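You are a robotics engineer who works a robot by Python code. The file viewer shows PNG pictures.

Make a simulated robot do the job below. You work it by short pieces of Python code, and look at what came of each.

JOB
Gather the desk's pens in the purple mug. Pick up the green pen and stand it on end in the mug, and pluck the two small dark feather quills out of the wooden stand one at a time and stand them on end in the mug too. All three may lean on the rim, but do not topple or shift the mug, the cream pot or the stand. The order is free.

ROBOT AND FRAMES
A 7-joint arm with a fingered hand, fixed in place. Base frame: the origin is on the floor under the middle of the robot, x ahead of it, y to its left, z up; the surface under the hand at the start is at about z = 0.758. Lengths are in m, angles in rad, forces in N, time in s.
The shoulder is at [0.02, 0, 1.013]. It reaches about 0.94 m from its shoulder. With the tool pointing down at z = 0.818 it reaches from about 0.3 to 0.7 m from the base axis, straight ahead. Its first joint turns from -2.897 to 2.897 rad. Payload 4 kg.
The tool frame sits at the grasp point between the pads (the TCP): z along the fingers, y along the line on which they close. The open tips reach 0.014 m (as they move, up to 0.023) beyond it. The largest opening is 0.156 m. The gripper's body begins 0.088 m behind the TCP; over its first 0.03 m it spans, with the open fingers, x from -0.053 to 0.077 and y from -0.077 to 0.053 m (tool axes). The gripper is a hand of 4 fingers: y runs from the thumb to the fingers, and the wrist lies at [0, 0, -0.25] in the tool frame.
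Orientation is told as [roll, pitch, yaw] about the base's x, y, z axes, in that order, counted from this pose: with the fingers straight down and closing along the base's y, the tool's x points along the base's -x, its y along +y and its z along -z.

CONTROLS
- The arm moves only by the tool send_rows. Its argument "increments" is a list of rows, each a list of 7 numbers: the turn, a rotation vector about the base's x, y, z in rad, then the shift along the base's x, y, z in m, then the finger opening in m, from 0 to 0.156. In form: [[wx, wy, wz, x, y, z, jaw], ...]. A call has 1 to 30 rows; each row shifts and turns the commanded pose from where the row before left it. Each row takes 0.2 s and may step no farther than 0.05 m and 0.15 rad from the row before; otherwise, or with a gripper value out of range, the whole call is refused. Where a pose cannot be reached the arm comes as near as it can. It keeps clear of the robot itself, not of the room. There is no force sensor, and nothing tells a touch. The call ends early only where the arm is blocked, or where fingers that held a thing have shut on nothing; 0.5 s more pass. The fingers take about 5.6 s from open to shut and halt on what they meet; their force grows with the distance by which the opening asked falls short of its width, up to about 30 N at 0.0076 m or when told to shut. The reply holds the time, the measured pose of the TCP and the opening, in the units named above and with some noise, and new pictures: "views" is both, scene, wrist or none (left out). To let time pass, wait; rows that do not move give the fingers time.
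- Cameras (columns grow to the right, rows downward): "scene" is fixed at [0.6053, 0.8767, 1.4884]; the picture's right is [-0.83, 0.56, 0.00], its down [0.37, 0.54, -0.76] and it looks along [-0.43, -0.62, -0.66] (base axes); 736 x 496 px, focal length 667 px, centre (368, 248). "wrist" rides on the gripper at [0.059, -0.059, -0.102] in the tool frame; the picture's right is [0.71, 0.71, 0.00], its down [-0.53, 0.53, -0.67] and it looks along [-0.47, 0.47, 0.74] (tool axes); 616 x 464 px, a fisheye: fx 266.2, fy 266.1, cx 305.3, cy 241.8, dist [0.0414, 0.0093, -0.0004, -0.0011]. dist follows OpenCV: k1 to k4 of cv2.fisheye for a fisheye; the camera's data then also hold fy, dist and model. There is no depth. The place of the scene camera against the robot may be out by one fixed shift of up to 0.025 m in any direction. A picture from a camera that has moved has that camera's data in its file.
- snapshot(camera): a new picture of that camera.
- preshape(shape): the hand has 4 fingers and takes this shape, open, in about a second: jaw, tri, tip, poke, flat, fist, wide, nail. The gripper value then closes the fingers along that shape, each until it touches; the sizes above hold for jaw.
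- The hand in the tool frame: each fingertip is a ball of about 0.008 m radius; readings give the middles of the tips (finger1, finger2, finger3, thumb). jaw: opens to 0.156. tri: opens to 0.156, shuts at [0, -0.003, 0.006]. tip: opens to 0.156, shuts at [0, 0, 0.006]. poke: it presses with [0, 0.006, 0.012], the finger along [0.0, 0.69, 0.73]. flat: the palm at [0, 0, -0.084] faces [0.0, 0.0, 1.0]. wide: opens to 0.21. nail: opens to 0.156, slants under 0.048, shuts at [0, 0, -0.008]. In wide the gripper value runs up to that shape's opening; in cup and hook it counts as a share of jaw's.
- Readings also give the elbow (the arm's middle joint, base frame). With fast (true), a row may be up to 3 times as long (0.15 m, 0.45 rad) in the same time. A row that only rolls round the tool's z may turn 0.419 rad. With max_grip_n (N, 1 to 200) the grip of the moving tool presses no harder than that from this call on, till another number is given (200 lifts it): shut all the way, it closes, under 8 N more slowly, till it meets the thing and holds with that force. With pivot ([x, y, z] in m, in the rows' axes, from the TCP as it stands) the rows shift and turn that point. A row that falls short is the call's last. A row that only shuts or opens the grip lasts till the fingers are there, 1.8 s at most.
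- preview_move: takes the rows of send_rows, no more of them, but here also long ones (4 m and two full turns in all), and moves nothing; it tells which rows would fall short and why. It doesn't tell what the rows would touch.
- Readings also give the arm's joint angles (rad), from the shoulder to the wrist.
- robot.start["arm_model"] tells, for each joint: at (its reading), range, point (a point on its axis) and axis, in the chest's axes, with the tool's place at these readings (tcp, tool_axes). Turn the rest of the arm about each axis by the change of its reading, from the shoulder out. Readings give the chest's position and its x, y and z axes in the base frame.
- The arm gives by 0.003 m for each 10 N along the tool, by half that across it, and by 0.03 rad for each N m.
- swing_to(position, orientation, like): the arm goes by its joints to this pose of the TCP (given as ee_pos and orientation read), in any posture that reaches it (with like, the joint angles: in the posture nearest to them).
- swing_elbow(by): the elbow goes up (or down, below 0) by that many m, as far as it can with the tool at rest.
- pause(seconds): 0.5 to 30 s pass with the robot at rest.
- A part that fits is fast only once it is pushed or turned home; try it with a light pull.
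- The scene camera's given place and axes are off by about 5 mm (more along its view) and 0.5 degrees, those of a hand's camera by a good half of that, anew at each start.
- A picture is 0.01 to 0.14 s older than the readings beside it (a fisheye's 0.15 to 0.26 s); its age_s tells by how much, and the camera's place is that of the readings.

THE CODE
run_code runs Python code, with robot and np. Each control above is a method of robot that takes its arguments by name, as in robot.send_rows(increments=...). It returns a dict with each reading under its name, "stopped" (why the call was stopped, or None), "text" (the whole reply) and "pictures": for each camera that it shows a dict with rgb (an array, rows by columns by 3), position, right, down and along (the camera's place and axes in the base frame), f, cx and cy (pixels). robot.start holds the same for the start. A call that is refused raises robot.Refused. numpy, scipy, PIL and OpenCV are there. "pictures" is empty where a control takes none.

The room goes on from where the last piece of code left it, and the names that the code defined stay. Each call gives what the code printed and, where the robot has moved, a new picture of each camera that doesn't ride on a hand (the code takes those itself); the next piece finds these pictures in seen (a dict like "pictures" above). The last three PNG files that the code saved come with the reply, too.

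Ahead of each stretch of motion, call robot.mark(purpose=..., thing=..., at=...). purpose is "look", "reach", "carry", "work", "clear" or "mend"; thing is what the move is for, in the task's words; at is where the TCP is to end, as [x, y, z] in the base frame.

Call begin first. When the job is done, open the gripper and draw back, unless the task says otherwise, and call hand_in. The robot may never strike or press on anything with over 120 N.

Request:
begin()

```text
The code runs in /workdir/runs/start0.
clock: 0.0
ee_pos: [0.1672, 0.2906, 1.1264]
orientation: [0.001, -0.001, 0.0]
finger_gap: 0.156
shape: jaw
fingertips: [[0.0858, -0.0004, 0.0059], [0.0, 0.0865, 0.0063], [-0.0861, 0.0001, 0.0061], [-0.0005, -0.0862, 0.0062]]
joint angles: [0.014, -0.401, 0.817, 1.801, -2.854, -1.621, 2.347]
elbow: [-0.0858, 0.0316, 1.3243]
chest position: [0.0005, -0.0003, 1.0137]
chest axes: [[1.0, 0.0, 0.0], [0.0, 1.0, 0.0], [0.0, 0.0, 1.0]]
at 0 s; pictures: scene
```

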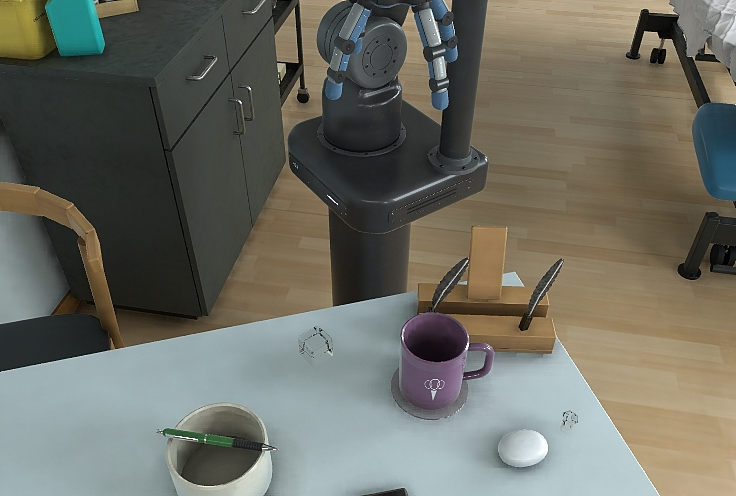

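```python
from PIL import Image
import cv2, json
print({k:(v if k not in('pictures',) else list(v.keys())) for k,v in robot.start.items()})
s=robot.snapshot(camera='scene'); w=robot.snapshot(camera='wrist')
S0=s['pictures']['scene']; W0=w['pictures']['wrist']
for p in (S0,W0): print({k:v for k,v in p.items() if k!='rgb'})
Image.fromarray(S0['rgb']).resize((1472,992),Image.LANCZOS).save('s0.png')
Image.fromarray(W0['rgb']).resize((1232,928),Image.LANCZOS).save('w0.png')
```

```text
{'stopped': None, 'text': 'clock: 0.0\nee_pos: [0.1672, 0.2906, 1.1264]\norientation: [0.001, -0.001, 0.0]\nfinger_gap: 0.156\nshape: jaw\nfingertips: [[0.0858, -0.0004, 0.0059], [0.0, 0.0865, 0.0063], [-0.0861, 0.0001, 0.0061], [-0.0005, -0.0862, 0.0062]]\njoint angles: [0.014, -0.401, 0.817, 1.801, -2.854, -1.621, 2.347]\nelbow: [-0.0858, 0.0316, 1.3243]\nchest position: [0.0005, -0.0003, 1.0137]\nchest axes: [[1.0, 0.0, 0.0], [0.0, 1.0, 0.0], [0.0, 0.0, 1.0]]', 'clock': 0.0, 'ee_pos': [0.1672, 0.2906, 1.1264], 'orientation': [0.001, -0.001, 0.0], 'finger_gap': 0.156, 'shape': 'jaw', 'fingertips': [[0.0858, -0.0004, 0.0059], [0.0, 0.0865, 0.0063], [-0.0861, 0.0001, 0.0061], [-0.0005, -0.0862, 0.0062]], 'joint angles': [0.014, -0.401, 0.817, 1.801, -2.854, -1.621, 2.347], 'elbow': [-0.0858, 0.0316, 1.3243], 'chest position': [0.0005, -0.0003, 1.0137], 'chest axes': [[1.0, 0.0, 0.0], [0.0, 1.0, 0.0], [0.0, 0.0, 1.0]], 'pictures': ['scene', 'wrist'], 'arm_model': {'at': [0.01361, -0.40073, 0.81734, 1.80118, -2.85292, -1.62054, 2.34799], 'range': [[-2.86234, 2.86234], [-1.46608, 2.05949], [-2.56563, 2.56563], [0.03491, 2.56563], [-2.86234, 2.86234], [-2.00713, 0.95993], [-3.00197, 3.00197]], 'point': [[0.02, 0.0, -0.1647], [0.02, 0.0, 0.0], [-0.0181, 0.0005, 0.09], [-0.0832, 0.0286, 0.3098], [-0.0089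, 0.1166, 0.3513], [0.1675, 0.2901, 0.3636], [0.1675, 0.2901, 0.2936]], 'axis': [[0.0, 0.0, -1.0], [0.0136, 0.9999, 0.0], [-0.3901, 0.0053, 0.9208], [-0.6622, 0.6932, -0.2845], [0.712, 0.7005, 0.0496], [0.7013, -0.7129, 0.0002], [0.0001, -0.0003, -1.0]], 'slides': [False, False, False, False, False, False, False], 'tcp': [0.1675, 0.29, 0.1132], 'tool_axes': [[-1.0, -0.0001, -0.0001], [-0.0001, 1.0, -0.0003], [0.0001, -0.0003, -1.0]]}}
{'position': array([0.6053, 0.8767, 1.4884]), 'right': array([-0.8256,  0.5643,  0.    ]), 'down': array([ 0.3701,  0.5414, -0.755 ]), 'along': array([-0.426 , -0.6233, -0.6558]), 'f': 667.2, 'cx': 368.0, 'cy': 248.0, 'age_s': 0.041}
{'position': array([0.1072, 0.2329, 1.2286]), 'right': array([-0.7075,  0.7068, -0.0011]), 'down': array([0.5253, 0.5268, 0.6682]), 'along': array([ 0.4728,  0.4722, -0.7439]), 'f': 266.2, 'cx': 305.3, 'cy': 241.8, 'fy': 266.1, 'dist': array([ 0.0414,  0.0093, -0.0004, -0.0011]), 'model': 'fisheye', 'age_s': 0.21}
at 0 s; pictures: s0.png, w0.png
```

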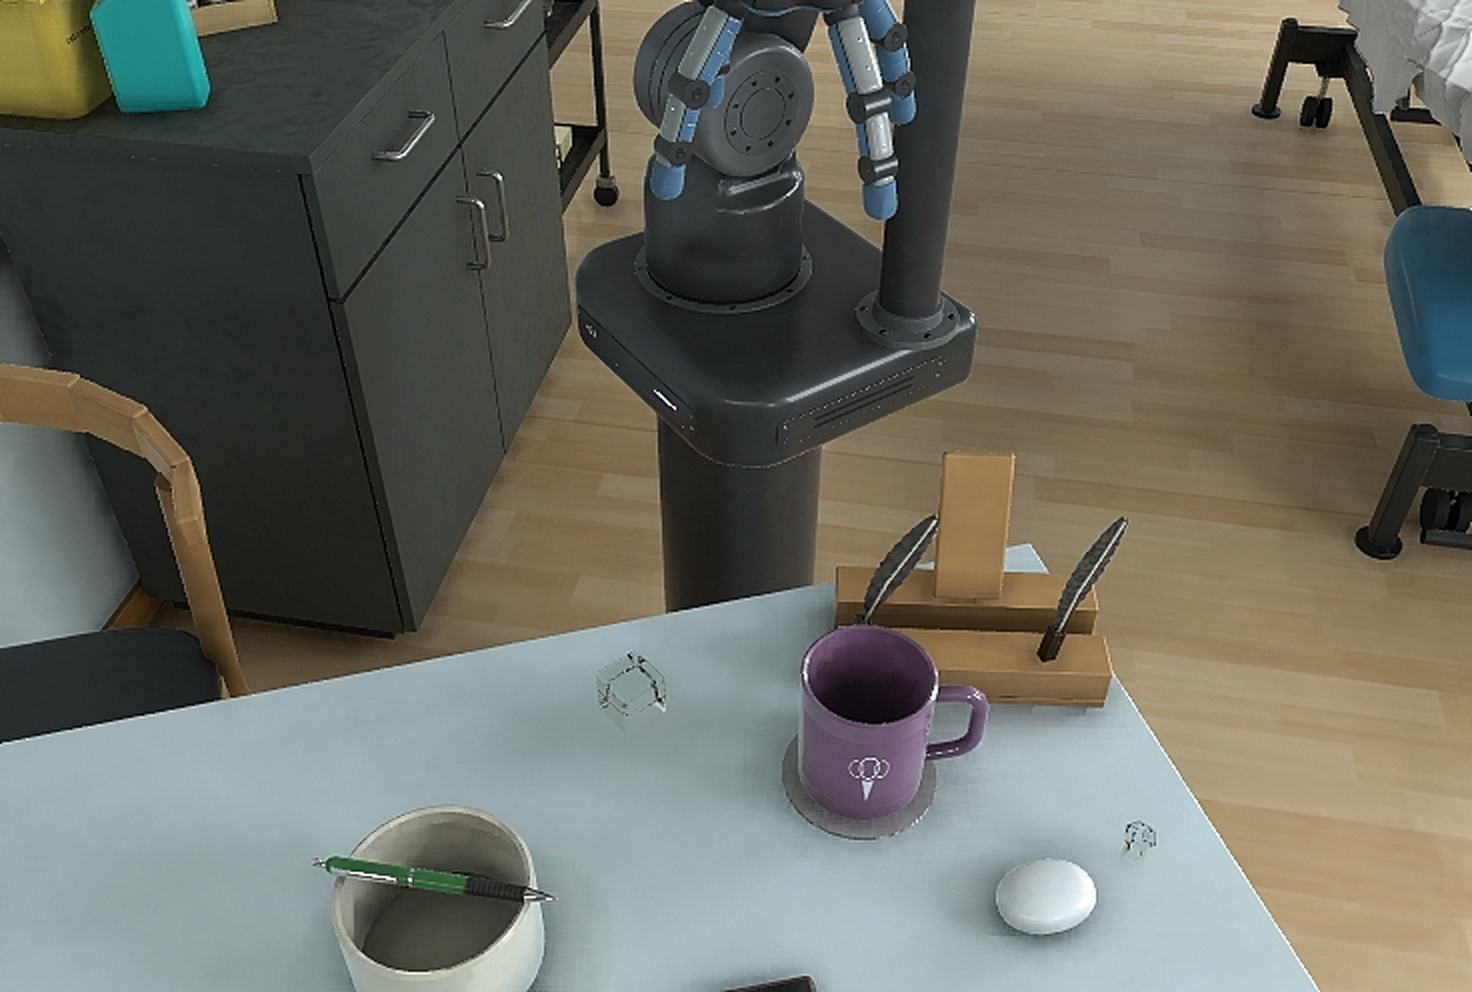

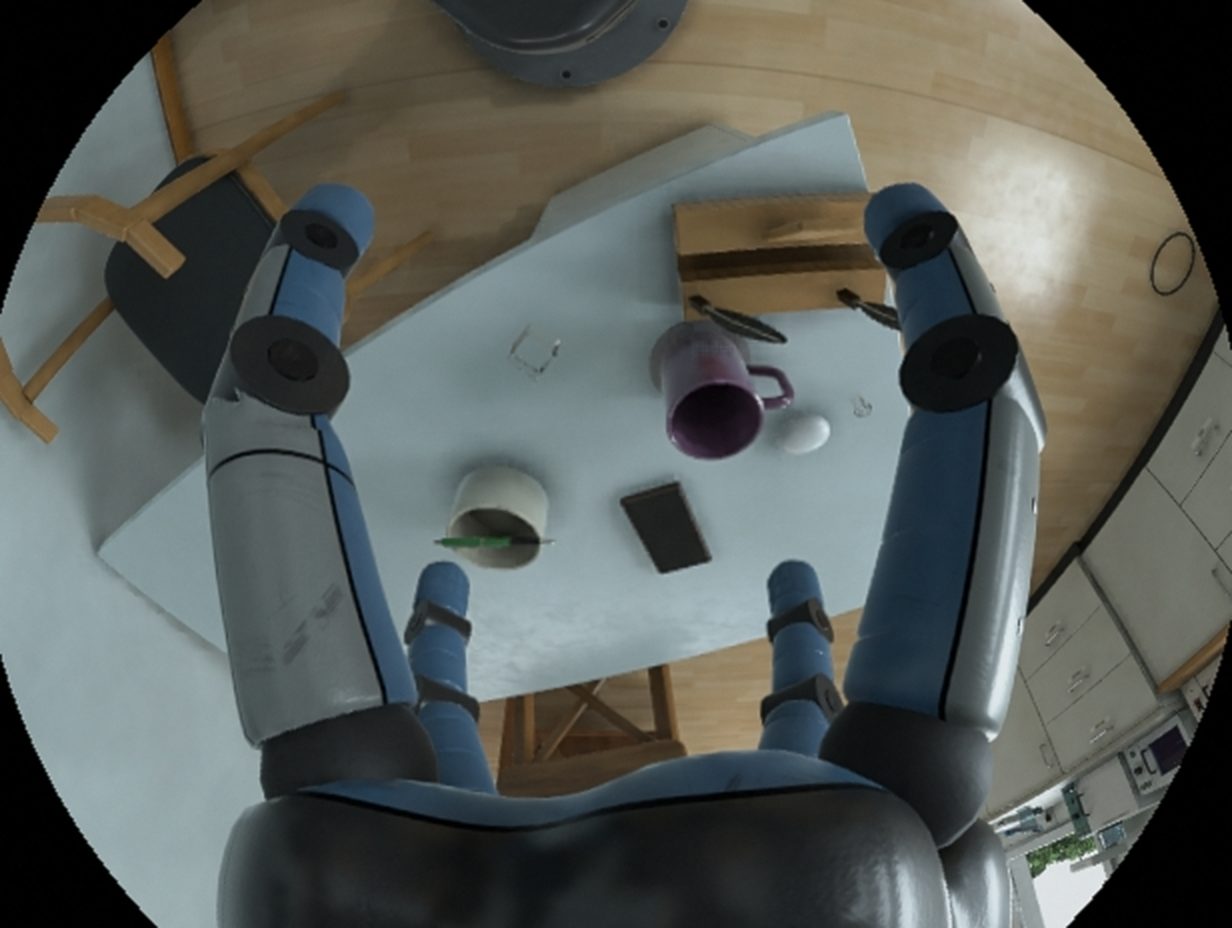

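```python
from PIL import ImageDraw
from scipy.spatial.transform import Rotation as Rot
from scipy.optimize import least_squares
def camR(p): return np.array([p['right'],p['down'],p['along']],float)
def proj(p,X):
    X=np.atleast_2d(np.array(X,float)); c=(X-p['position'])@camR(p).T
    if p.get('model')=='fisheye':
        r=np.hypot(c[:,0],c[:,1]); th=np.arctan2(r,c[:,2]); k=p['dist']
        td=th*(1+k[0]*th**2+k[1]*th**4+k[2]*th**6+k[3]*th**8)
        s=td/np.maximum(r,1e-12)
        return np.c_[p['cx']+p['f']*c[:,0]*s,p['cy']+p['fy']*c[:,1]*s]
    return np.c_[p['cx']+p['f']*c[:,0]/c[:,2],p['cy']+p['f']*c[:,1]/c[:,2]]
def ray(p,u,v):
    if p.get('model')=='fisheye':
        x=(u-p['cx'])/p['f']; y=(v-p['cy'])/p['fy']; td=np.hypot(x,y); th=td; k=p['dist']
        for _ in range(30): th=td/(1+k[0]*th**2+k[1]*th**4+k[2]*th**6+k[3]*th**8)
        d=np.array([np.sin(th)*x/td,np.sin(th)*y/td,np.cos(th)])
    else:
        d=np.array([(u-p['cx'])/p['f'],(v-p['cy'])/p['f'],1.])
    d=d@camR(p); return d/np.linalg.norm(d)
def onz(p,u,v,z):
    d=ray(p,u,v); return p['position']+d*(z-p['position'][2])/d[2]
def tri(obs):
    A=np.zeros((3,3));b=np.zeros(3)
    for p,u,v in obs:
        d=ray(p,u,v);M=np.eye(3)-np.outer(d,d);A+=M;b+=M@p['position']
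    X=np.linalg.solve(A,b)
    return X,[np.round(proj(p,X)[0]-[u,v],1).tolist() for p,u,v in obs]
def snap(cam,n=6):
    ps=[robot.snapshot(camera=cam)['pictures'][cam] for _ in range(n)]
    p=dict(ps[-1]); p['rgb']=np.mean([q['rgb'].astype(float) for q in ps],0).round().astype(np.uint8)
    for k in('position','right','down','along'): p[k]=np.mean([q[k] for q in ps],0)
    return p
def crop(p,box,sc,name,pts=None,gamma=1.0,step=10,lines=None):
    x0,y0,x1,y1=box
    a=(255*(p['rgb']/255.)**gamma).astype(np.uint8)
    im=Image.fromarray(a).crop(box).resize(((x1-x0)*sc,(y1-y0)*sc),Image.BICUBIC); d=ImageDraw.Draw(im)
    f=lambda u,v:((u-x0+.5)*sc,(v-y0+.5)*sc)
    for u in range(-(-x0//step)*step,x1,step):
        X=f(u,0)[0]; d.line([X,0,X,7],fill='yellow'); d.text((X+2,7),str(u),fill='red'); d.line([X,im.size[1]-7,X,im.size[1]],fill='yellow')
    for v in range(-(-y0//step)*step,y1,step):
        Y=f(0,v)[1]; d.line([0,Y,7,Y],fill='yellow'); d.text((9,Y-5),str(v),fill='red'); d.line([im.size[0]-7,Y,im.size[0],Y],fill='yellow')
    if pts is not None:
        for u,v in pts:
            X,Y=f(u,v); d.ellipse([X-1.5,Y-1.5,X+1.5,Y+1.5],fill='red')
    if lines is not None:
        for L in lines: d.line([f(*q) for q in L],fill='lime')
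    im.save(name)
S0=snap('scene');W0=snap('wrist')
crop(S0,(385,215,585,425),6,'a.png',gamma=.7)
crop(W0,(310,80,470,240),7,'b.png',gamma=.7)
crop(S0,(145,390,295,496),8,'c.png',gamma=.8)
print(robot.snapshot(camera='scene')['clock'])
```

```text
Traceback (most recent call last):
  File "code2", line 54, in <module>
    print(robot.snapshot(camera='scene')['clock'])
          ~~~~~~~~~~~~~~~~~~~~~~~~~~~~~~^^^^^^^^^
KeyError: 'clock'
at 0 s; pictures: a.png, b.png, c.png
```

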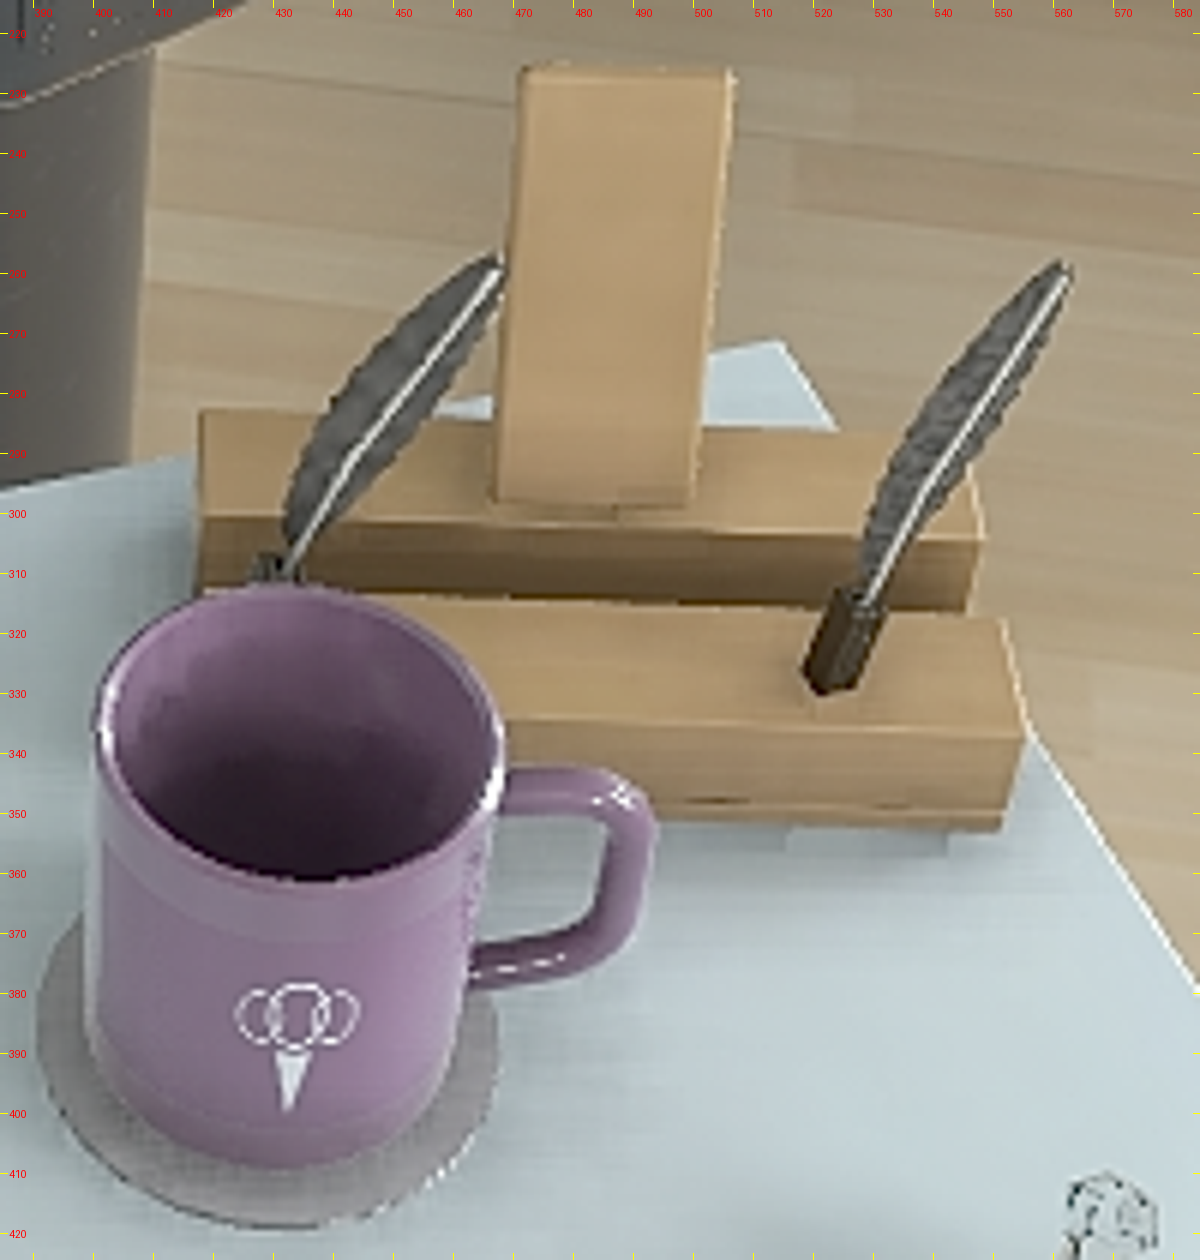

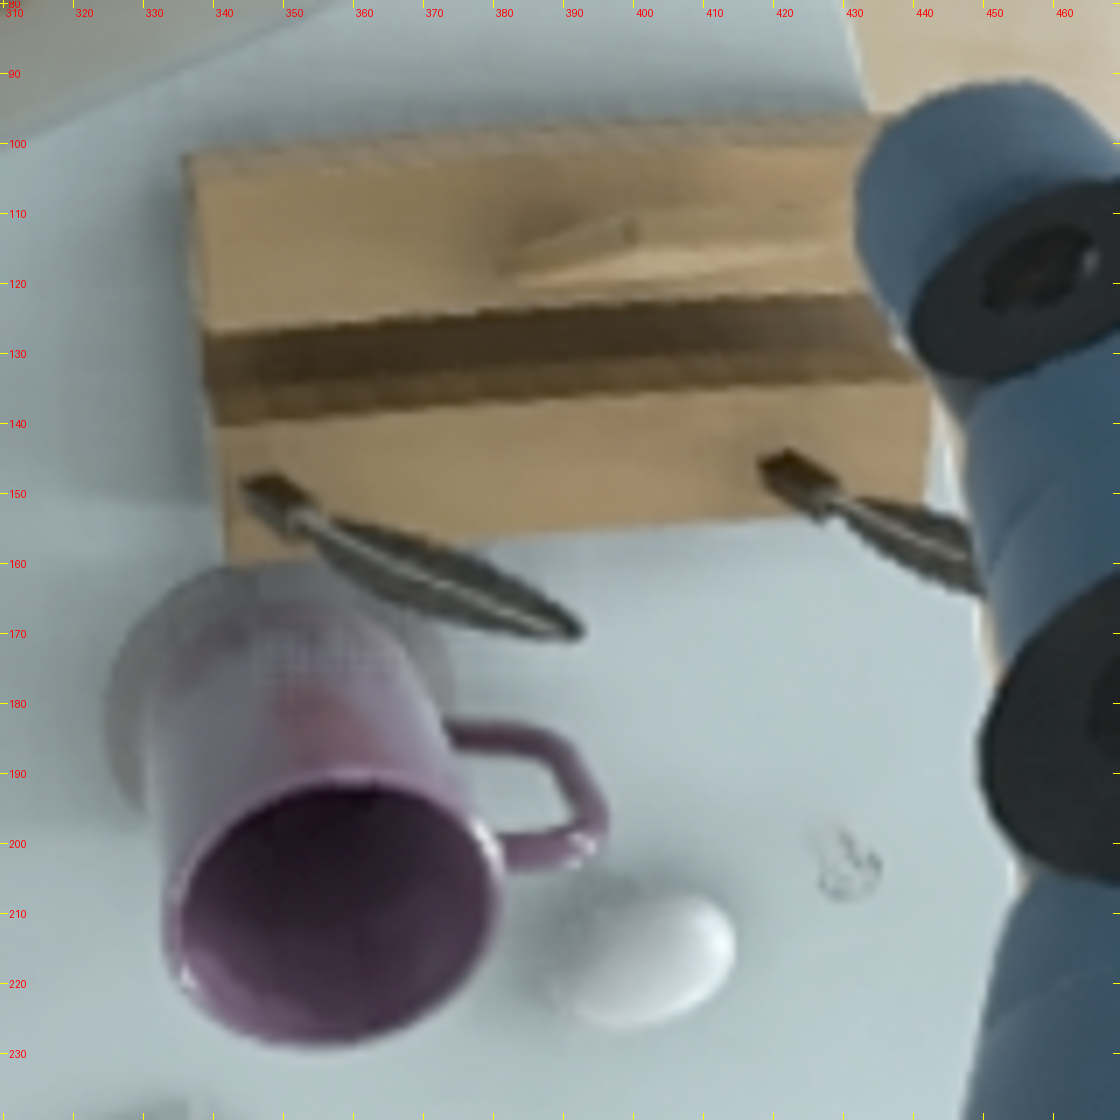

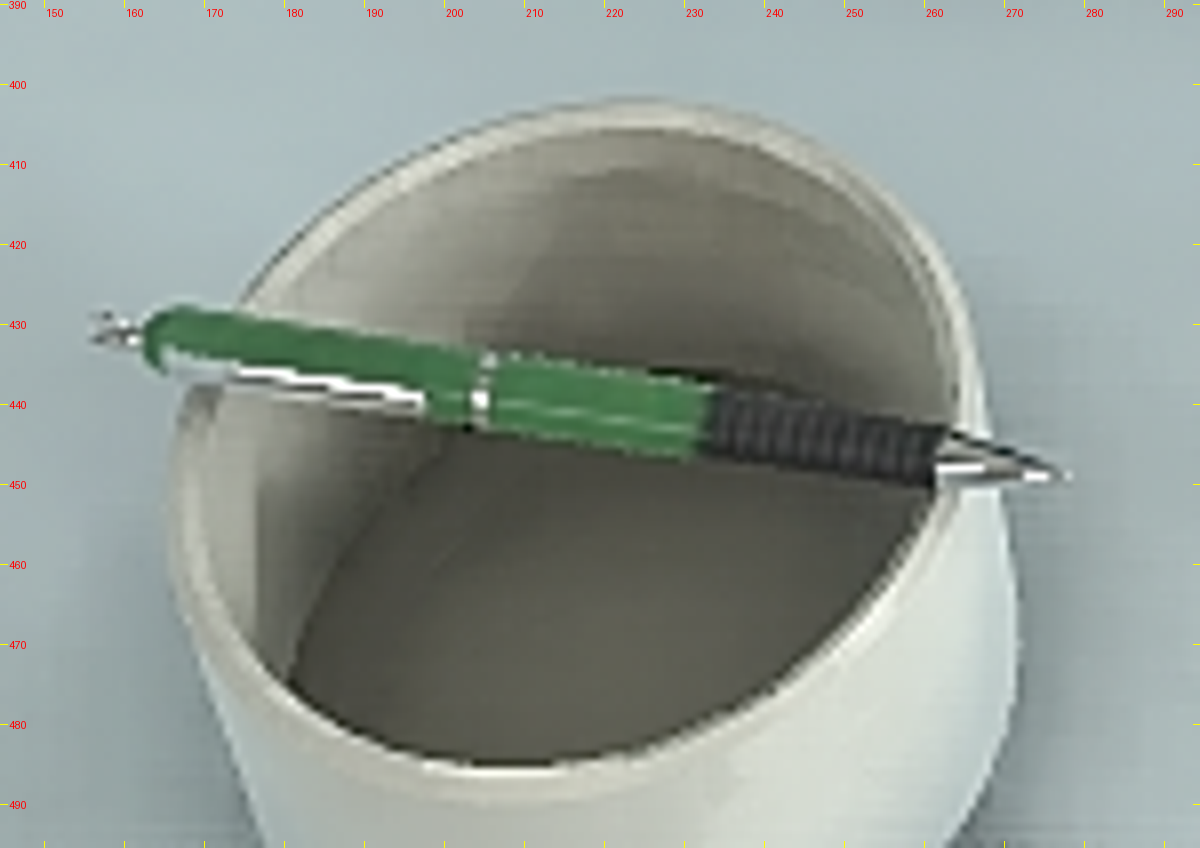

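```python
crop(W0,(205,220,365,300),8,'a.png',gamma=.7)
crop(S0,(305,0,475,125),7,'b.png',gamma=.8)
crop(W0,(240,40,460,200),6,'c.png',gamma=.9)
```

```text
at 0 s; pictures: a.png, b.png, c.png
```

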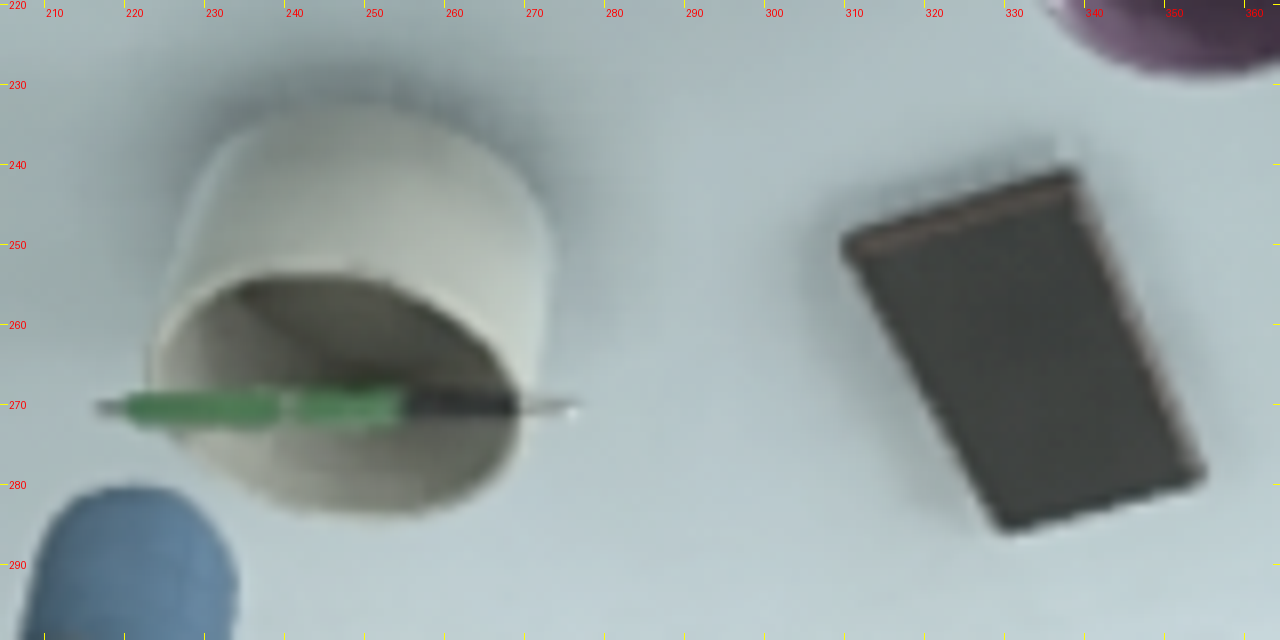

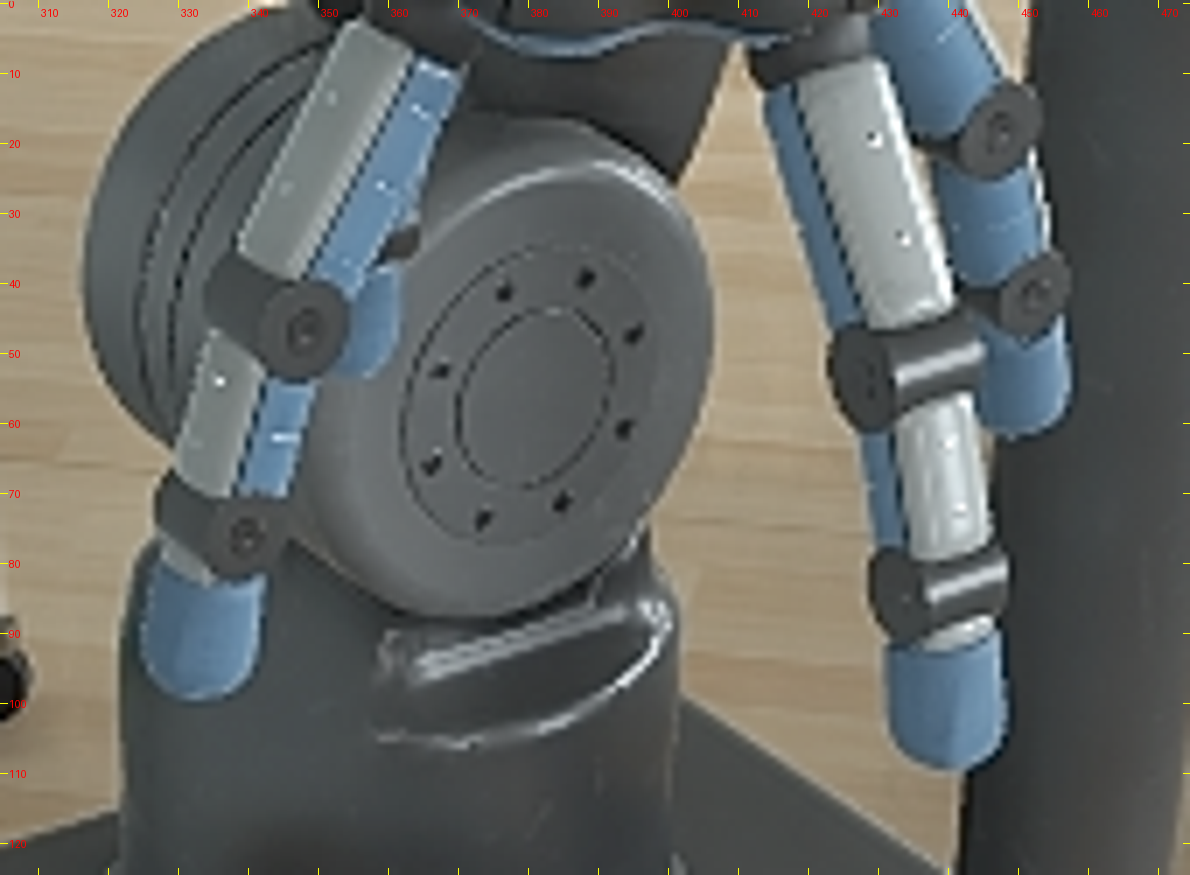

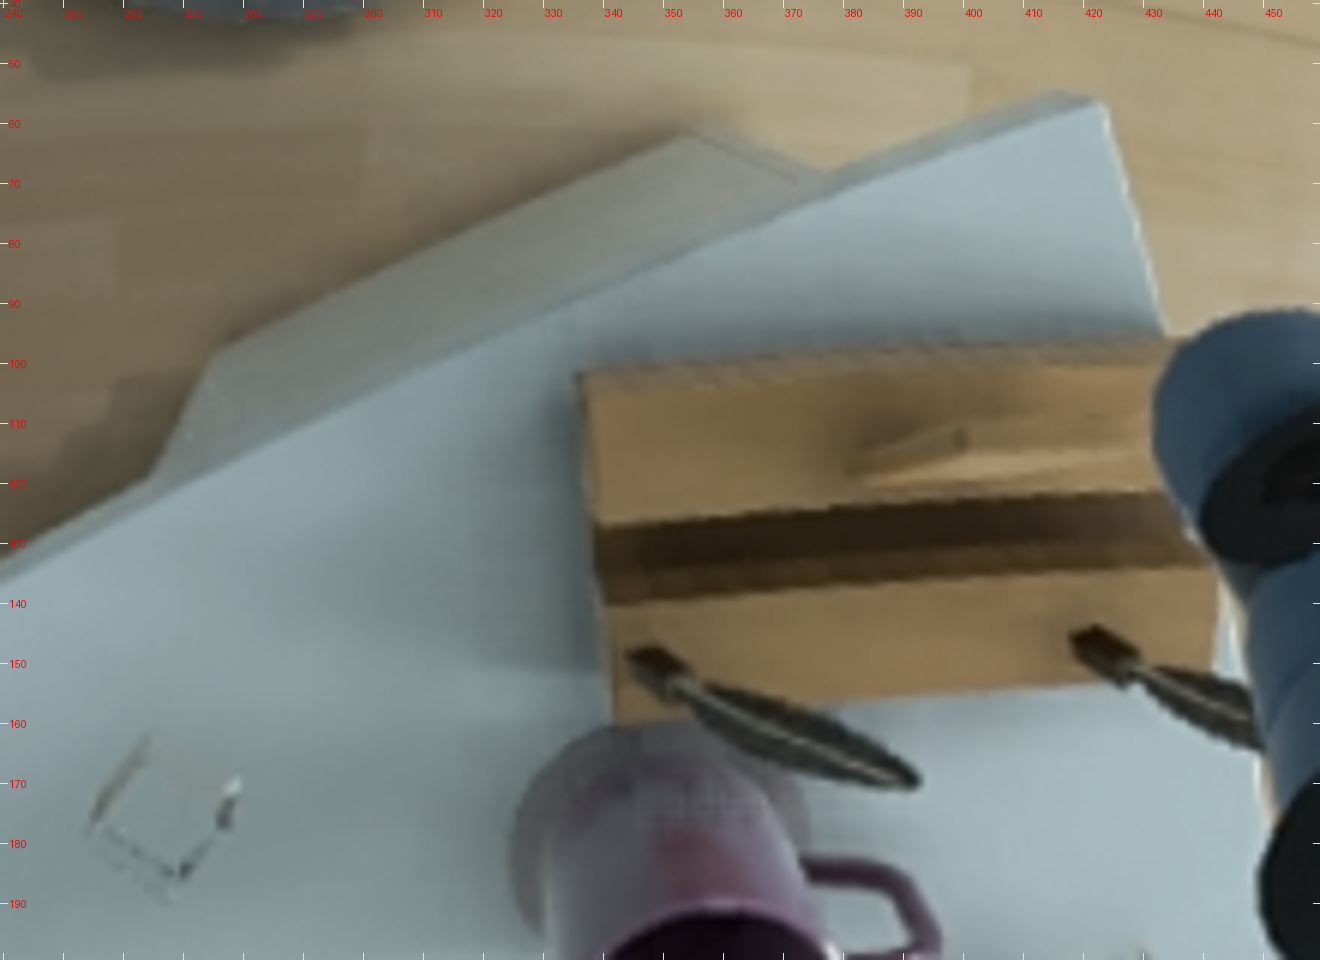

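```python
R0=np.array([[-1,0,0],[0,1,0],[0,0,-1.]])
def toolR(o): return Rot.from_euler('xyz',o).as_matrix()@R0
st=robot.start
def tips(r): return np.array(r['ee_pos'])+np.array(r['fingertips'])@toolR(r['orientation']).T
print(proj(S0,tips(st)),proj(W0,tips(st)))
def adjS(p,x):
    q=dict(p); Rm=Rot.from_rotvec(x[3:6]).as_matrix(); q['position']=p['position']+x[:3]
    for k in('right','down','along'): q[k]=Rm@p[k]
    return q
def adjW(p,x):
    q=dict(p); C=camR(p); q['position']=p['position']+x[:3]@C
    C2=Rot.from_rotvec(x[3:6]).as_matrix()@C
    q['right'],q['down'],q['along']=C2
    return q
cams={'S0':S0,'W0':W0}
pts={'corner':{'S0':(514.3,271.3),'W0':(423.3,56.3)},
'ptip':{'S0':(278,449),'W0':(277.3,270)},
'pbut':{'S0':(155.8,430.6),'W0':(216.3,270.4)},
'pring':{'S0':(205,438.4),'W0':(240.5,270.5)},
'pgb':{'S0':(232.5,442.3),'W0':(254.6,270.2)},
'Atip':{'S0':(467.5,257.5),'W0':(393,170)},
'Asock':{'S0':(431.3,309.5),'W0':(352.3,153.2)},
'Bsock':{'S0':(528,315),'W0':(427.5,151)},
'Bbase':{'S0':(522.8,327),'W0':(421,146.5)},
'st1':{'S0':(417.8,282.7),'W0':(337.5,104.5)},
'st2':{'S0':(417.8,300.3),'W0':(338.7,127.3)},
'st3':{'S0':(418,312.6),'W0':(340.3,140.5)},
'phone':{'S0':(405,488.5),'W0':(339,242)},
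'mug':{'S0':(434.3,337.0),'W0':(357,209.5)},
}
T=tips(st)
known=[('S0',T[0],(450,54.5)),('S0',T[1],(439.7,101)),('S0',T[2],(332.8,91)),('S0',T[3],(354,46))]
def bundle(verbose=True):
    global XS,XW,P
    names=list(pts)
    X0=[tri([(cams[c],*uv) for c,uv in pts[n].items()])[0] for n in names]
    def getc(x): return {c:(adjS(p,x[:6]) if c[0]=='S' else adjW(p,x[6:12])) for c,p in cams.items()}
    def res(x):
        cs=getc(x); r=[x[:3]/.015,x[3:6]/.007,x[6:9]/.002,x[9:12]/.004]
        Xs=x[12:].reshape(-1,3)
        for n,X in zip(names,Xs):
            for c,uv in pts[n].items(): r.append((proj(cs[c],X)[0]-uv)/.7)
            if n=='corner': r.append([(X[2]-.758)/.003])
        for c,X,uv in known: r.append((proj(cs[c],X)[0]-uv)/1.)
        return np.concatenate(r)
    o=least_squares(res,np.r_[np.zeros(12),np.ravel(X0)],loss='soft_l1',f_scale=1.5)
    XS,XW=o.x[:6],o.x[6:12]; P=dict(zip(names,o.x[12:].reshape(-1,3))); cs=getc(o.x)
    if verbose:
        print('XS',XS.round(4),'XW',XW.round(4))
        for n in names: print(n,P[n].round(4),{c:(proj(cs[c],P[n])[0]-uv).round(1).tolist() for c,uv in pts[n].items()})
        for c,X,uv in known: print(c,(proj(cs[c],X)[0]-uv).round(1))
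bundle()
```

```text
[[449.63974831  60.24111781]
 [439.97060084 108.49921249]
 [332.66187057  98.35843678]
 [353.7434405   52.73632233]] [[444.6424193  110.13127211]
 [391.19433333 292.2989941 ]
 [215.49755667 292.00266104]
 [158.60634268 111.75951597]]
XS [ 0.0048  0.0064 -0.0041  0.0031  0.003   0.0017] XW [-0.0027 -0.0001  0.0002  0.0001  0.0025  0.001 ]
corner [-0.0232  0.3731  0.7588] {'S0': [0.1, 0.1], 'W0': [-0.1, -0.1]}
ptip [0.4604 0.4931 0.8384] {'S0': [0.0, 0.0], 'W0': [-0.0, 0.0]}
pbut [0.5626 0.3964 0.8391] {'S0': [0.0, 0.0], 'W0': [-0.0, 0.0]}
pring [0.5211 0.4363 0.8388] {'S0': [-0.0, -0.0], 'W0': [0.0, -0.0]}
pgb [0.4979 0.4578 0.8385] {'S0': [0.1, 0.0], 'W0': [-0.3, 0.1]}
Atip [0.1374 0.4245 0.9073] {'S0': [0.8, -0.1], 'W0': [-0.9, 0.0]}
Asock [0.1771 0.4068 0.8177] {'S0': [-0.1, 0.0], 'W0': [0.2, -0.0]}
Bsock [0.0752 0.4898 0.8191] {'S0': [-0.1, 0.0], 'W0': [0.2, -0.0]}
Bbase [0.0786 0.4886 0.796 ] {'S0': [-0.0, 0.0], 'W0': [0.1, -0.0]}
st1 [0.143  0.3347 0.7928] {'S0': [0.2, -0.0], 'W0': [-0.2, 0.0]}
st2 [0.167  0.3649 0.7946] {'S0': [-0.2, 0.0], 'W0': [0.2, -0.0]}
st3 [0.1811 0.3843 0.7942] {'S0': [0.0, -0.0], 'W0': [-0.0, 0.0]}
phone [0.3473 0.5785 0.7678] {'S0': [-0.1, -0.0], 'W0': [0.2, -0.0]}
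mug [0.2298 0.475  0.8586] {'S0': [-0.2, 0.0], 'W0': [0.2, -0.0]}
S0 [-0.5 -0.5]
S0 [-0.1  0.3]
S0 [ 0.  -0.1]
S0 [-0.   0.2]
at 0 s; pictures: none, as the robot has not moved
```

```python
known+= [('W0',T[2],(221,292.3)),('W0',T[1],(396.5,292.3))]
bundle()
S=adjS(S0,XS);W=adjW(W0,XW)
def onplane(p,u,v,X0,n):
    d=ray(p,u,v); n=np.array(n,float); return p['position']+d*((np.array(X0)-p['position'])@n)/(d@n)
pl=onz(S,467.3,298,.794);pr=onz(S,500,299.5,.794);print('post base',pl,pr)
n=np.cross(pr-pl,[0,0,1]);n/=np.linalg.norm(n)
tl=onplane(S,471.5,227,pl,n);tr=onplane(S,506.5,228,pl,n);print('post top',tl,tr,proj(W,[pl,pr,tl,tr]))
print('f3',[ (onplane(S,u,v,T[2],[0,1,0])-st['ee_pos']).round(4) for u,v in [(332.8,91),(335.5,74.5),(344,44.5),(362,-2)]])
print('f2',[ (onplane(S,u,v,T[1],[1,0,0])-st['ee_pos']).round(4) for u,v in [(439.7,101),(438.5,84),(434,52.5),(420,5)]])
def fitcirc(obs,x0):
    def res(x):
        return [np.linalg.norm(onz(p,u,v,x[2])[:2]-x[:2])-x[3] for p,u,v in obs]
    o=least_squares(res,x0);return o.x.round(4),np.round(o.fun,4)
print('mug',fitcirc([(S,400.3,335),(S,433,311.7),(S,468.5,339),(S,410,318.5),(S,458,320),(W,333,211),(W,355,229),(W,381.3,207),(W,358,189),(W,340,224),(W,374,222.5)],[.23,.475,.86,.04]))
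print('pot',fitcirc([(S,225,401.8),(S,165.3,453),(S,208,489.5),(S,266.8,438),(S,185,416),(S,255,413),(W,222.5,264),(W,250,284),(W,269.8,272),(W,243,251.5),(W,232,279),(W,264,281)],[.51,.44,.83,.055]))
print('cube',onz(S,316,348,.77),onz(W,267,175,.77),'egg',onz(S,523,448,.778))
print('Btip',onz(S,562,258.5,.9073))
```

```text
XS [ 0.0047  0.0063 -0.0044  0.0023  0.0022  0.0012] XW [-0.0035 -0.0001 -0.      0.0002  0.0021  0.0005]
corner [-0.0229  0.3728  0.7587] {'S0': [0.1, 0.0], 'W0': [-0.1, -0.0]}
ptip [0.4607 0.4926 0.8385] {'S0': [-0.0, -0.0], 'W0': [0.0, -0.0]}
pbut [0.5628 0.3958 0.8393] {'S0': [0.0, 0.0], 'W0': [-0.0, 0.0]}
pring [0.5214 0.4357 0.839 ] {'S0': [-0.0, -0.0], 'W0': [0.0, -0.0]}
pgb [0.4982 0.4573 0.8387] {'S0': [0.1, 0.0], 'W0': [-0.3, 0.1]}
Atip [0.1377 0.4242 0.9072] {'S0': [0.7, -0.1], 'W0': [-0.9, 0.0]}
Asock [0.1775 0.4064 0.8176] {'S0': [-0.2, 0.0], 'W0': [0.2, -0.0]}
Bsock [0.0756 0.4895 0.819 ] {'S0': [-0.1, 0.0], 'W0': [0.1, -0.0]}
Bbase [0.079  0.4883 0.7959] {'S0': [-0.0, 0.0], 'W0': [0.0, -0.0]}
st1 [0.1434 0.3343 0.7928] {'S0': [0.1, -0.0], 'W0': [-0.1, 0.0]}
st2 [0.1673 0.3645 0.7946] {'S0': [-0.2, 0.0], 'W0': [0.2, -0.0]}
st3 [0.1814 0.3839 0.7942] {'S0': [0.0, -0.0], 'W0': [-0.0, 0.0]}
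phone [0.3478 0.578  0.7679] {'S0': [-0.1, -0.0], 'W0': [0.1, -0.0]}
mug [0.2302 0.4746 0.8586] {'S0': [-0.2, 0.0], 'W0': [0.3, -0.0]}
S0 [-0.5 -0.5]
S0 [0.  0.3]
S0 [ 0.1 -0. ]
S0 [-0.   0.3]
W0 [-0.2 -0. ]
W0 [-0.  0.]
post base [0.104323  0.4008344 0.794    ] [0.06707643 0.42974153 0.794     ]
post top [0.11045306 0.39607685 0.92655972] [0.0742498  0.42417427 0.92730411] [[381.51345792 118.58539366]
 [408.50644186 117.61937208]
 [401.02586153 149.04426907]
 [435.26423304 148.03769665]]
f3 [array([ 0.0862,  0.0001, -0.006 ]), array([0.0819, 0.0001, 0.0131]), array([0.0698, 0.0001, 0.0453]), array([0.0458, 0.0001, 0.0914])]
f2 [array([ 0.    ,  0.0864, -0.0059]), array([0.    , 0.0821, 0.0129]), array([0.    , 0.0707, 0.0451]), array([0.    , 0.0423, 0.0875])]
mug (array([0.2301, 0.475 , 0.86  , 0.0419]), array([ 0.0004,  0.    , -0.    , -0.0003,  0.0003,  0.0003, -0.0002,
       -0.0005, -0.0001, -0.0005,  0.0006]))
pot (array([0.5128, 0.4444, 0.8335, 0.0548]), array([ 0.0004,  0.0003,  0.0008,  0.0011,  0.0001,  0.0002, -0.0003,
       -0.0008, -0.0013, -0.0008,  0.0001,  0.0002]))
cube [0.32506333 0.34046142 0.77      ] [0.33181556 0.345943   0.77      ] egg [0.20296652 0.61992022 0.778     ]
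Btip [0.03860274 0.49404833 0.9073    ]
at 0 s; pictures: none, as the robot has not moved
```

```python
for z in (.92,.91,.90,.89,.88):
    a=onz(S,471.5,227,z);b=onz(S,506.5,228,z);print(z,a.round(4),b.round(4),proj(W,[a,b]).round(1).tolist(),np.linalg.norm(a-b).round(4),((a-pl)@(pr-pl)/np.linalg.norm(pr-pl)).round(4))
am=st['arm_model'];CH=np.array(st['chest position'])
Q0=np.array(am['at']);RNG=np.array(am['range']);PT=np.array(am['point']);AX=np.array(am['axis'])
def fk(q):
    Rm=np.eye(3);t=np.zeros(3);js=[]
    for i in range(7):
        js.append(Rm@PT[i]+t+CH)
        Ri=Rot.from_rotvec(AX[i]/np.linalg.norm(AX[i])*(q[i]-Q0[i])).as_matrix()
        t=t+Rm@(PT[i]-Ri@PT[i]);Rm=Rm@Ri
    return Rm@np.array(am['tcp'])+t+CH,Rm@np.array(am['tool_axes']).T,js
def ik(p,Rm,q0):
    def res(q):
        a,B,_=fk(q);return np.r_[(a-p)*100,Rot.from_matrix(B@Rm.T).as_rotvec()*30,(q-q0)*.03]
    o=least_squares(res,np.clip(q0,RNG[:,0]+1e-3,RNG[:,1]-1e-3),bounds=(RNG[:,0],RNG[:,1]))
    return o.x,np.linalg.norm(o.fun[:6])
print(fk(Q0)[2])
r=robot.preview_move(increments=[[0,0,-.42,-.02,.12,-.13,.04],[0,0,0,0,0,-.11,.03]]);print(r['text'])
```

```text
0.92 [0.1046 0.3903 0.92  ] [0.0672 0.4182 0.92  ] [[400.7, 141.0], [435.1, 139.2]] 0.0466 -0.0066
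0.91 [0.0956 0.3816 0.91  ] [0.0576 0.4099 0.91  ] [[400.1, 128.9], [434.9, 127.5]] 0.0474 -0.0049
0.9 [0.0867 0.3729 0.9   ] [0.048  0.4017 0.9   ] [[399.4, 117.2], [434.4, 116.0]] 0.0482 -0.0032
0.89 [0.0777 0.3641 0.89  ] [0.0383 0.3934 0.89  ] [[398.6, 105.9], [433.9, 104.9]] 0.049 -0.0015
0.88 [0.0687 0.3554 0.88  ] [0.0287 0.3852 0.88  ] [[397.7, 94.9], [433.3, 94.1]] 0.0499 0.0003
[array([ 2.05e-02, -3.00e-04,  8.49e-01]), array([ 2.0500e-02, -3.0000e-04,  1.0137e+00]), array([-1.7600e-02,  2.0000e-04,  1.1037e+00]), array([-0.0827,  0.0283,  1.3235]), array([-0.0084,  0.1163,  1.365 ]), array([0.168 , 0.2898, 1.3773]), array([0.168 , 0.2898, 1.3073])]
would fall short: row 1, 2 (row 1: the arm would meet the robot's body; short by 0.136 m and 0.314 rad; another posture of the arm reaches the last pose)
fingertips at the last pose, as now bent (base frame): [[0.069, 0.445, 0.88], [0.183, 0.489, 0.88], [0.226, 0.375, 0.88], [0.112, 0.332, 0.881]]
at 0 s; pictures: scene
```

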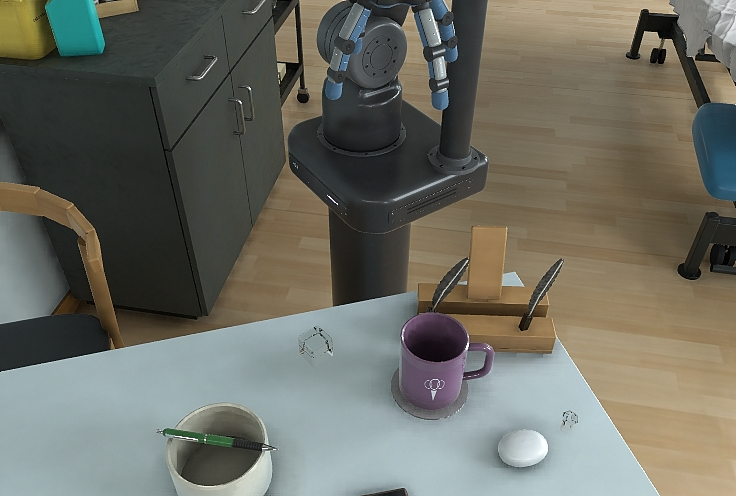

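```python
print('pole',onz(S,455,158,.85),'base',onz(S,362,135,.85))
def pv(rows):
    r=robot.preview_move(increments=[list(map(float,x)) for x in rows]);print(r['text'].split('\nfingertips')[0]);return r
r=pv([[0,0,0,-.02,.12,-.13,.04]]);print(r.keys())
pv([[0,0,0,0,.12,0,.04]])
pv([[0,0,0,0,0,-.13,.04]])
pv([[0,0,-.42,0,0,0,.04]])
pv([[0,0,0,.06,.18,-.2,.04]])
pv([[0,0,-.75,.34,.15,-.28,.04]])
pv([[0,0,-.75,.34,.15,-.28,.04],[0,0,0,-.28,.035,.1,.04],[0,0,.33,-.08,-.055,-.06,.04],[0,0,0,-.1,.08,0,.04]])
for p,y in (([.15,.419,.88],-.42),([.05,.5,.88],-.42),([.23,.475,.88],-.42),([.51,.44,.84],-.75)):
    q,e=ik(np.array(p),toolR([0,0,y]),Q0);print(q.round(2),round(e,3),fk(q)[2][3].round(3))
```

```text
pole [-0.0582382   0.17102765  0.85      ] base [0.03236973 0.01989821 0.85      ]
would fall short: row 1 (row 1: the arm would meet the robot's body; short by 0.136 m and 0.0 rad; another posture of the arm reaches the last pose)
dict_keys(['stopped', 'text', 'would fall short', 'fingertips at the last pose, as now bent (base frame)', 'pictures'])
would fall short: row 1 (row 1: the arm would meet the robot's body; short by 0.086 m and 0.0 rad; another posture of the arm reaches the last pose)
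every row is in reach
every row is in reach
would fall short: row 1 (row 1: the arm would meet the robot's body; short by 0.171 m and 0.0 rad; another posture of the arm reaches the last pose)
would fall short: row 1 (row 1: the arm would meet the robot's body; short by 0.337 m and 0.541 rad; another posture of the arm reaches the last pose)
would fall short: row 1, 2, 3, 4 (row 1: the arm would meet the robot's body; short by 0.337 m and 0.541 rad; another posture of the arm reaches the last pose)
[ 0.78 -0.88  1.67  1.93 -2.21 -1.27  2.55] 0.0 [-0.133  0.204  1.218]
[ 0.71 -1.02  1.72  1.69 -2.11 -1.38  2.83] 0.0 [-0.168  0.21   1.18 ]
[ 1.12 -1.03  1.75  1.61 -2.11 -1.39  2.5 ] 0.0 [-0.07   0.27   1.176]
[-0.86  1.04 -0.31  0.82 -2.86 -1.31  2.95] 0.0 [0.223 0.219 1.148]
at 0 s; pictures: scene
```

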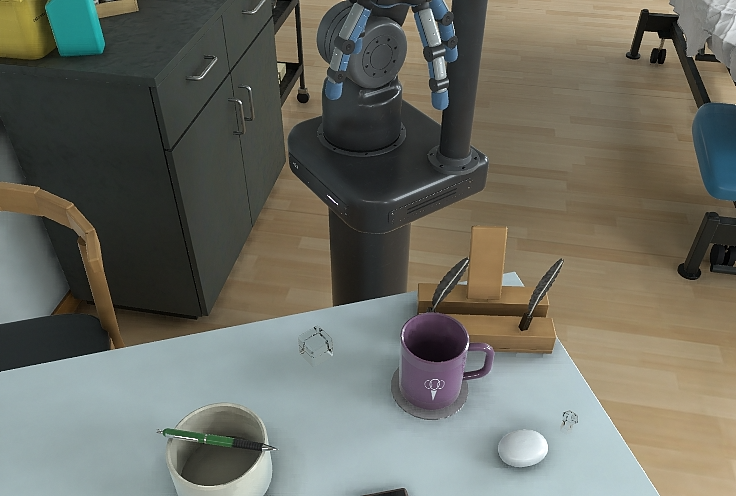

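```python
D=np.radians
def Rz(a): return Rot.from_rotvec([0,0,a]).as_matrix()
def ori(yaw,tilt=0,roll=0):
    # tilt>0: fingers point toward tool +x (wrist toward base +x at yaw 0); roll>0: fingers point toward +y
    return Rz(D(yaw))@Rot.from_rotvec([D(roll),0,0]).as_matrix()@Rot.from_rotvec([0,D(tilt),0]).as_matrix()@R0
cur=dict(p=np.array([0.1675,0.29,1.1265]),R=R0.copy(),g=.156)
def longrows(wps):
    p,Rm=cur['p'],cur['R'];rows=[]
    for q,R2,g in wps:
        rows.append(np.r_[Rot.from_matrix(R2@Rm.T).as_rotvec(),np.array(q)-p,g]);p,Rm=np.array(q),R2
    return rows
print(ori(-24,20)[:,2])
for t in (10,20,30):
    Rq=ori(-24,t);print('tilt',t)
    seq=[([.17,.41,.98],Rq,.04),([.15,.419,.88],Rq,.04),([.16,.415,1.0],Rq,.04),([.22,.475,1.0],Rq,.04),([.22,.475,.87],Rq,.04),([.22,.475,.95],Rq,.04),([.06,.495,.95],Rq,.04),([.05,.495,.88],Rq,.04)]
    pv(longrows(seq))
    pv(longrows([([.45,.15,1.05],Rq,.04)]+seq))
    for p in ([.15,.419,.88],[.05,.495,.88],[.22,.475,.88]):
        q,e=ik(np.array(p),Rq,np.array([-1.,.3,0,1.7,-2.6,-1.3,2.3]));print(q.round(2),round(e,3),fk(q)[2][3].round(3),fk(q)[2][5].round(3))
```

```text
[-0.31245095  0.13911212 -0.93969262]
tilt 10
would fall short: row 1, 2, 7, 8 (row 1: the arm would meet the robot's body; short by 0.035 m and 0.087 rad; another posture of the arm reaches the last pose)
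would fall short: row 8, 9 (row 8: the arm would meet the robot's body; short by 0.108 m and 0.0 rad; another posture of the arm reaches the last pose)
[-1.34  0.28 -0.18  1.95 -2.86 -0.94  2.98] 0.0 [0.056 0.119 1.317] [0.19  0.401 1.127]
[-2.06  0.52 -0.79  1.77 -2.52 -1.05  3.  ] 0.0 [-0.042  0.174  1.284] [0.09  0.477 1.127]
[-1.23  0.49 -0.18  1.63 -2.84 -1.06  2.91] 0.0 [0.089 0.174 1.283] [0.26  0.457 1.127]
tilt 20
would fall short: row 1, 7, 8 (row 1: the arm would meet the robot's body; short by 0.034 m and 0.105 rad; another posture of the arm reaches the last pose)
would fall short: row 8, 9 (row 8: the arm would meet the robot's body; short by 0.055 m and 0.0 rad; another posture of the arm reaches the last pose)
[-1.14  0.29 -0.07  1.96 -2.69 -0.97  2.79] 0.0 [0.078 0.116 1.315] [0.228 0.384 1.115]
[-1.51  0.39 -0.2   1.82 -2.62 -0.94  3.  ] 0.0 [0.038 0.157 1.301] [0.128 0.46  1.115]
[-1.11  0.52 -0.13  1.62 -2.68 -1.11  2.75] 0.0 [0.111 0.171 1.278] [0.298 0.44  1.115]
tilt 30
every row is in reach
would fall short: row 8, 9 (row 8: the arm would meet the robot's body; short by 0.006 m and 0.0 rad; another posture of the arm reaches the last pose)
[-1.03  0.34 -0.05  1.95 -2.51 -1.05  2.6 ] 0.0 [0.095 0.122 1.309] [0.264 0.368 1.097]
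[-1.24  0.4   0.02  1.86 -2.49 -0.94  2.84] 0.0 [0.072 0.153 1.299] [0.164 0.444 1.097]
[-1.    0.56 -0.09  1.6  -2.54 -1.18  2.62] 0.0 [0.134 0.171 1.269] [0.334 0.424 1.097]
at 0 s; pictures: scene
```

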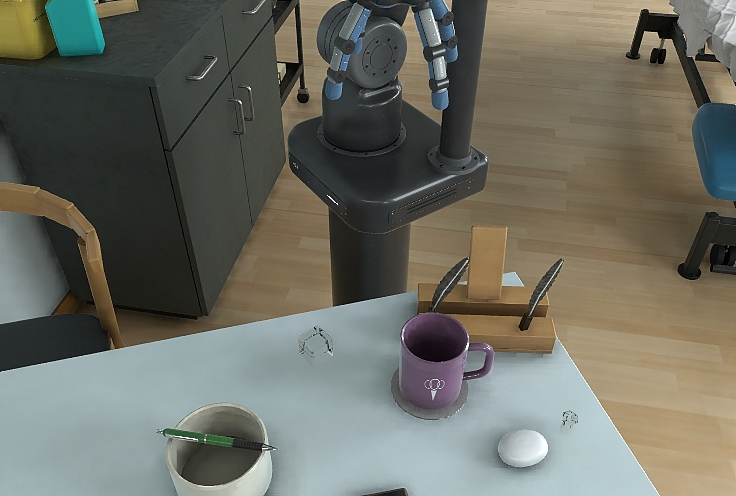

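```python
def eul(Rm): return Rot.from_matrix(Rm@R0.T).as_euler('xyz')
aA=(P['Atip']-P['Asock']);LA=np.linalg.norm(aA);aA/=LA
gA=P['Atip']-aA*.028
RA=ori(-24,22)
preA=gA-RA[:,2]*.095
print(gA,preA,LA,aA,eul(RA))
qA,e=ik(preA,RA,np.array([-.9,.3,.15,1.9,-2.65,-1.2,2.6]));print(qA.round(2),e,fk(qA)[2][3])
for s in np.linspace(0,1,7):
    p,Rm,js=fk(Q0+(qA-Q0)*s);print(p.round(3),np.degrees(eul(Rm)).round(0),js[3].round(3))
# pen poses
dp=P['ptip']-P['pbut'];Lp=np.linalg.norm(dp);dp/=Lp;yawp=np.degrees(np.arctan2(-dp[1],-dp[0]));print(Lp,yawp)
for s,t,ro in ((.04,35,0),(.04,35,8),(.058,35,0),(.058,35,8),(.058,40,8),(.105,-35,0),(.105,-35,8)):
    g=P['pbut']+dp*s;Rp=ori(yawp,t,ro);g=g-Rp[:,2]*.01
    q,e=ik(g,Rp,np.array([-.6,.9,0,1.0,-2.6,-1.3,2.5]));print(s,t,ro,q.round(2),round(e,3),np.linalg.norm(g-Rp[:,2]*.25-[.02,0,1.013]).round(3))
    pv(longrows([([.45,.15,1.05],ori(-24,20),.04),(g+[0,0,.06],Rp,.03),(g,Rp,.03)]))
```

```text
[0.14889159 0.41918662 0.88201986] [0.1814025  0.40471183 0.97010233] 0.09958953121624714 [-0.39921359  0.1788566   0.89924347] [ 0.          0.38397244 -0.41887902]
[-0.89  0.19  0.09  1.83 -2.76 -1.21  2.82] 1.3456683763598087e-05 [0.07889527 0.07806773 1.32658047]
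[0.168 0.29  1.127] [-0. -0.  0.] [-0.083  0.028  1.324]
[0.176 0.306 1.121] [ 5.  4. -2.] [-0.052  0.014  1.333]
[0.184 0.324 1.106] [ 8.  9. -5.] [-0.019  0.009  1.339]
[0.189 0.345 1.083] [ 9. 14. -9.] [0.012 0.014 1.341]
[0.19  0.367 1.052] [  7.  18. -13.] [0.041 0.028 1.34 ]
[0.188 0.387 1.014] [  4.  21. -18.] [0.064 0.05  1.335]
[0.181 0.405 0.97 ] [  0.  22. -24.] [0.079 0.078 1.327]
0.1406916338484276 -43.490310820284655
0.04 35 0 [-0.5   1.4  -0.18  0.22 -2.39 -1.72  2.82] 0.514 0.701
would fall short: row 2, 3 (row 2: the arm is stretched; short by 0.023 m and 0.035 rad; no clear posture reaches the last pose from here; it does with the tool turned by [0.157, -0.14, -0.157] rad about the base axes)
0.04 35 8 [-0.46  1.14  0.01  0.71 -2.53 -1.43  2.61] 0.0 0.673
every row is in reach
0.058 35 0 [-0.5   1.4  -0.    0.22 -2.56 -1.71  2.86] 0.071 0.695
would fall short: row 2, 3 (row 2: the arm is stretched; short by 0.014 m and 0.017 rad; another posture of the arm reaches the last pose)
0.058 35 8 [-0.48  1.1   0.01  0.78 -2.52 -1.39  2.62] 0.0 0.667
every row is in reach
0.058 40 8 [-0.45  1.17  0.05  0.7  -2.48 -1.45  2.61] 0.0 0.674
every row is in reach
0.105 -35 0 [-1.37  1.53 -1.63  0.69 -2.16 -1.55  3.  ] 0.001 0.675
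would fall short: row 3 (row 3: joint 2, 7 at its end (1 is at the shoulder); short by 0.01 m and 0.0 rad; another posture of the arm reaches the last pose)
0.105 -35 8 [-1.53  1.49 -1.54  0.97 -2.22 -1.34  3.  ] 0.0 0.646
every row is in reach
at 0 s; pictures: scene
```

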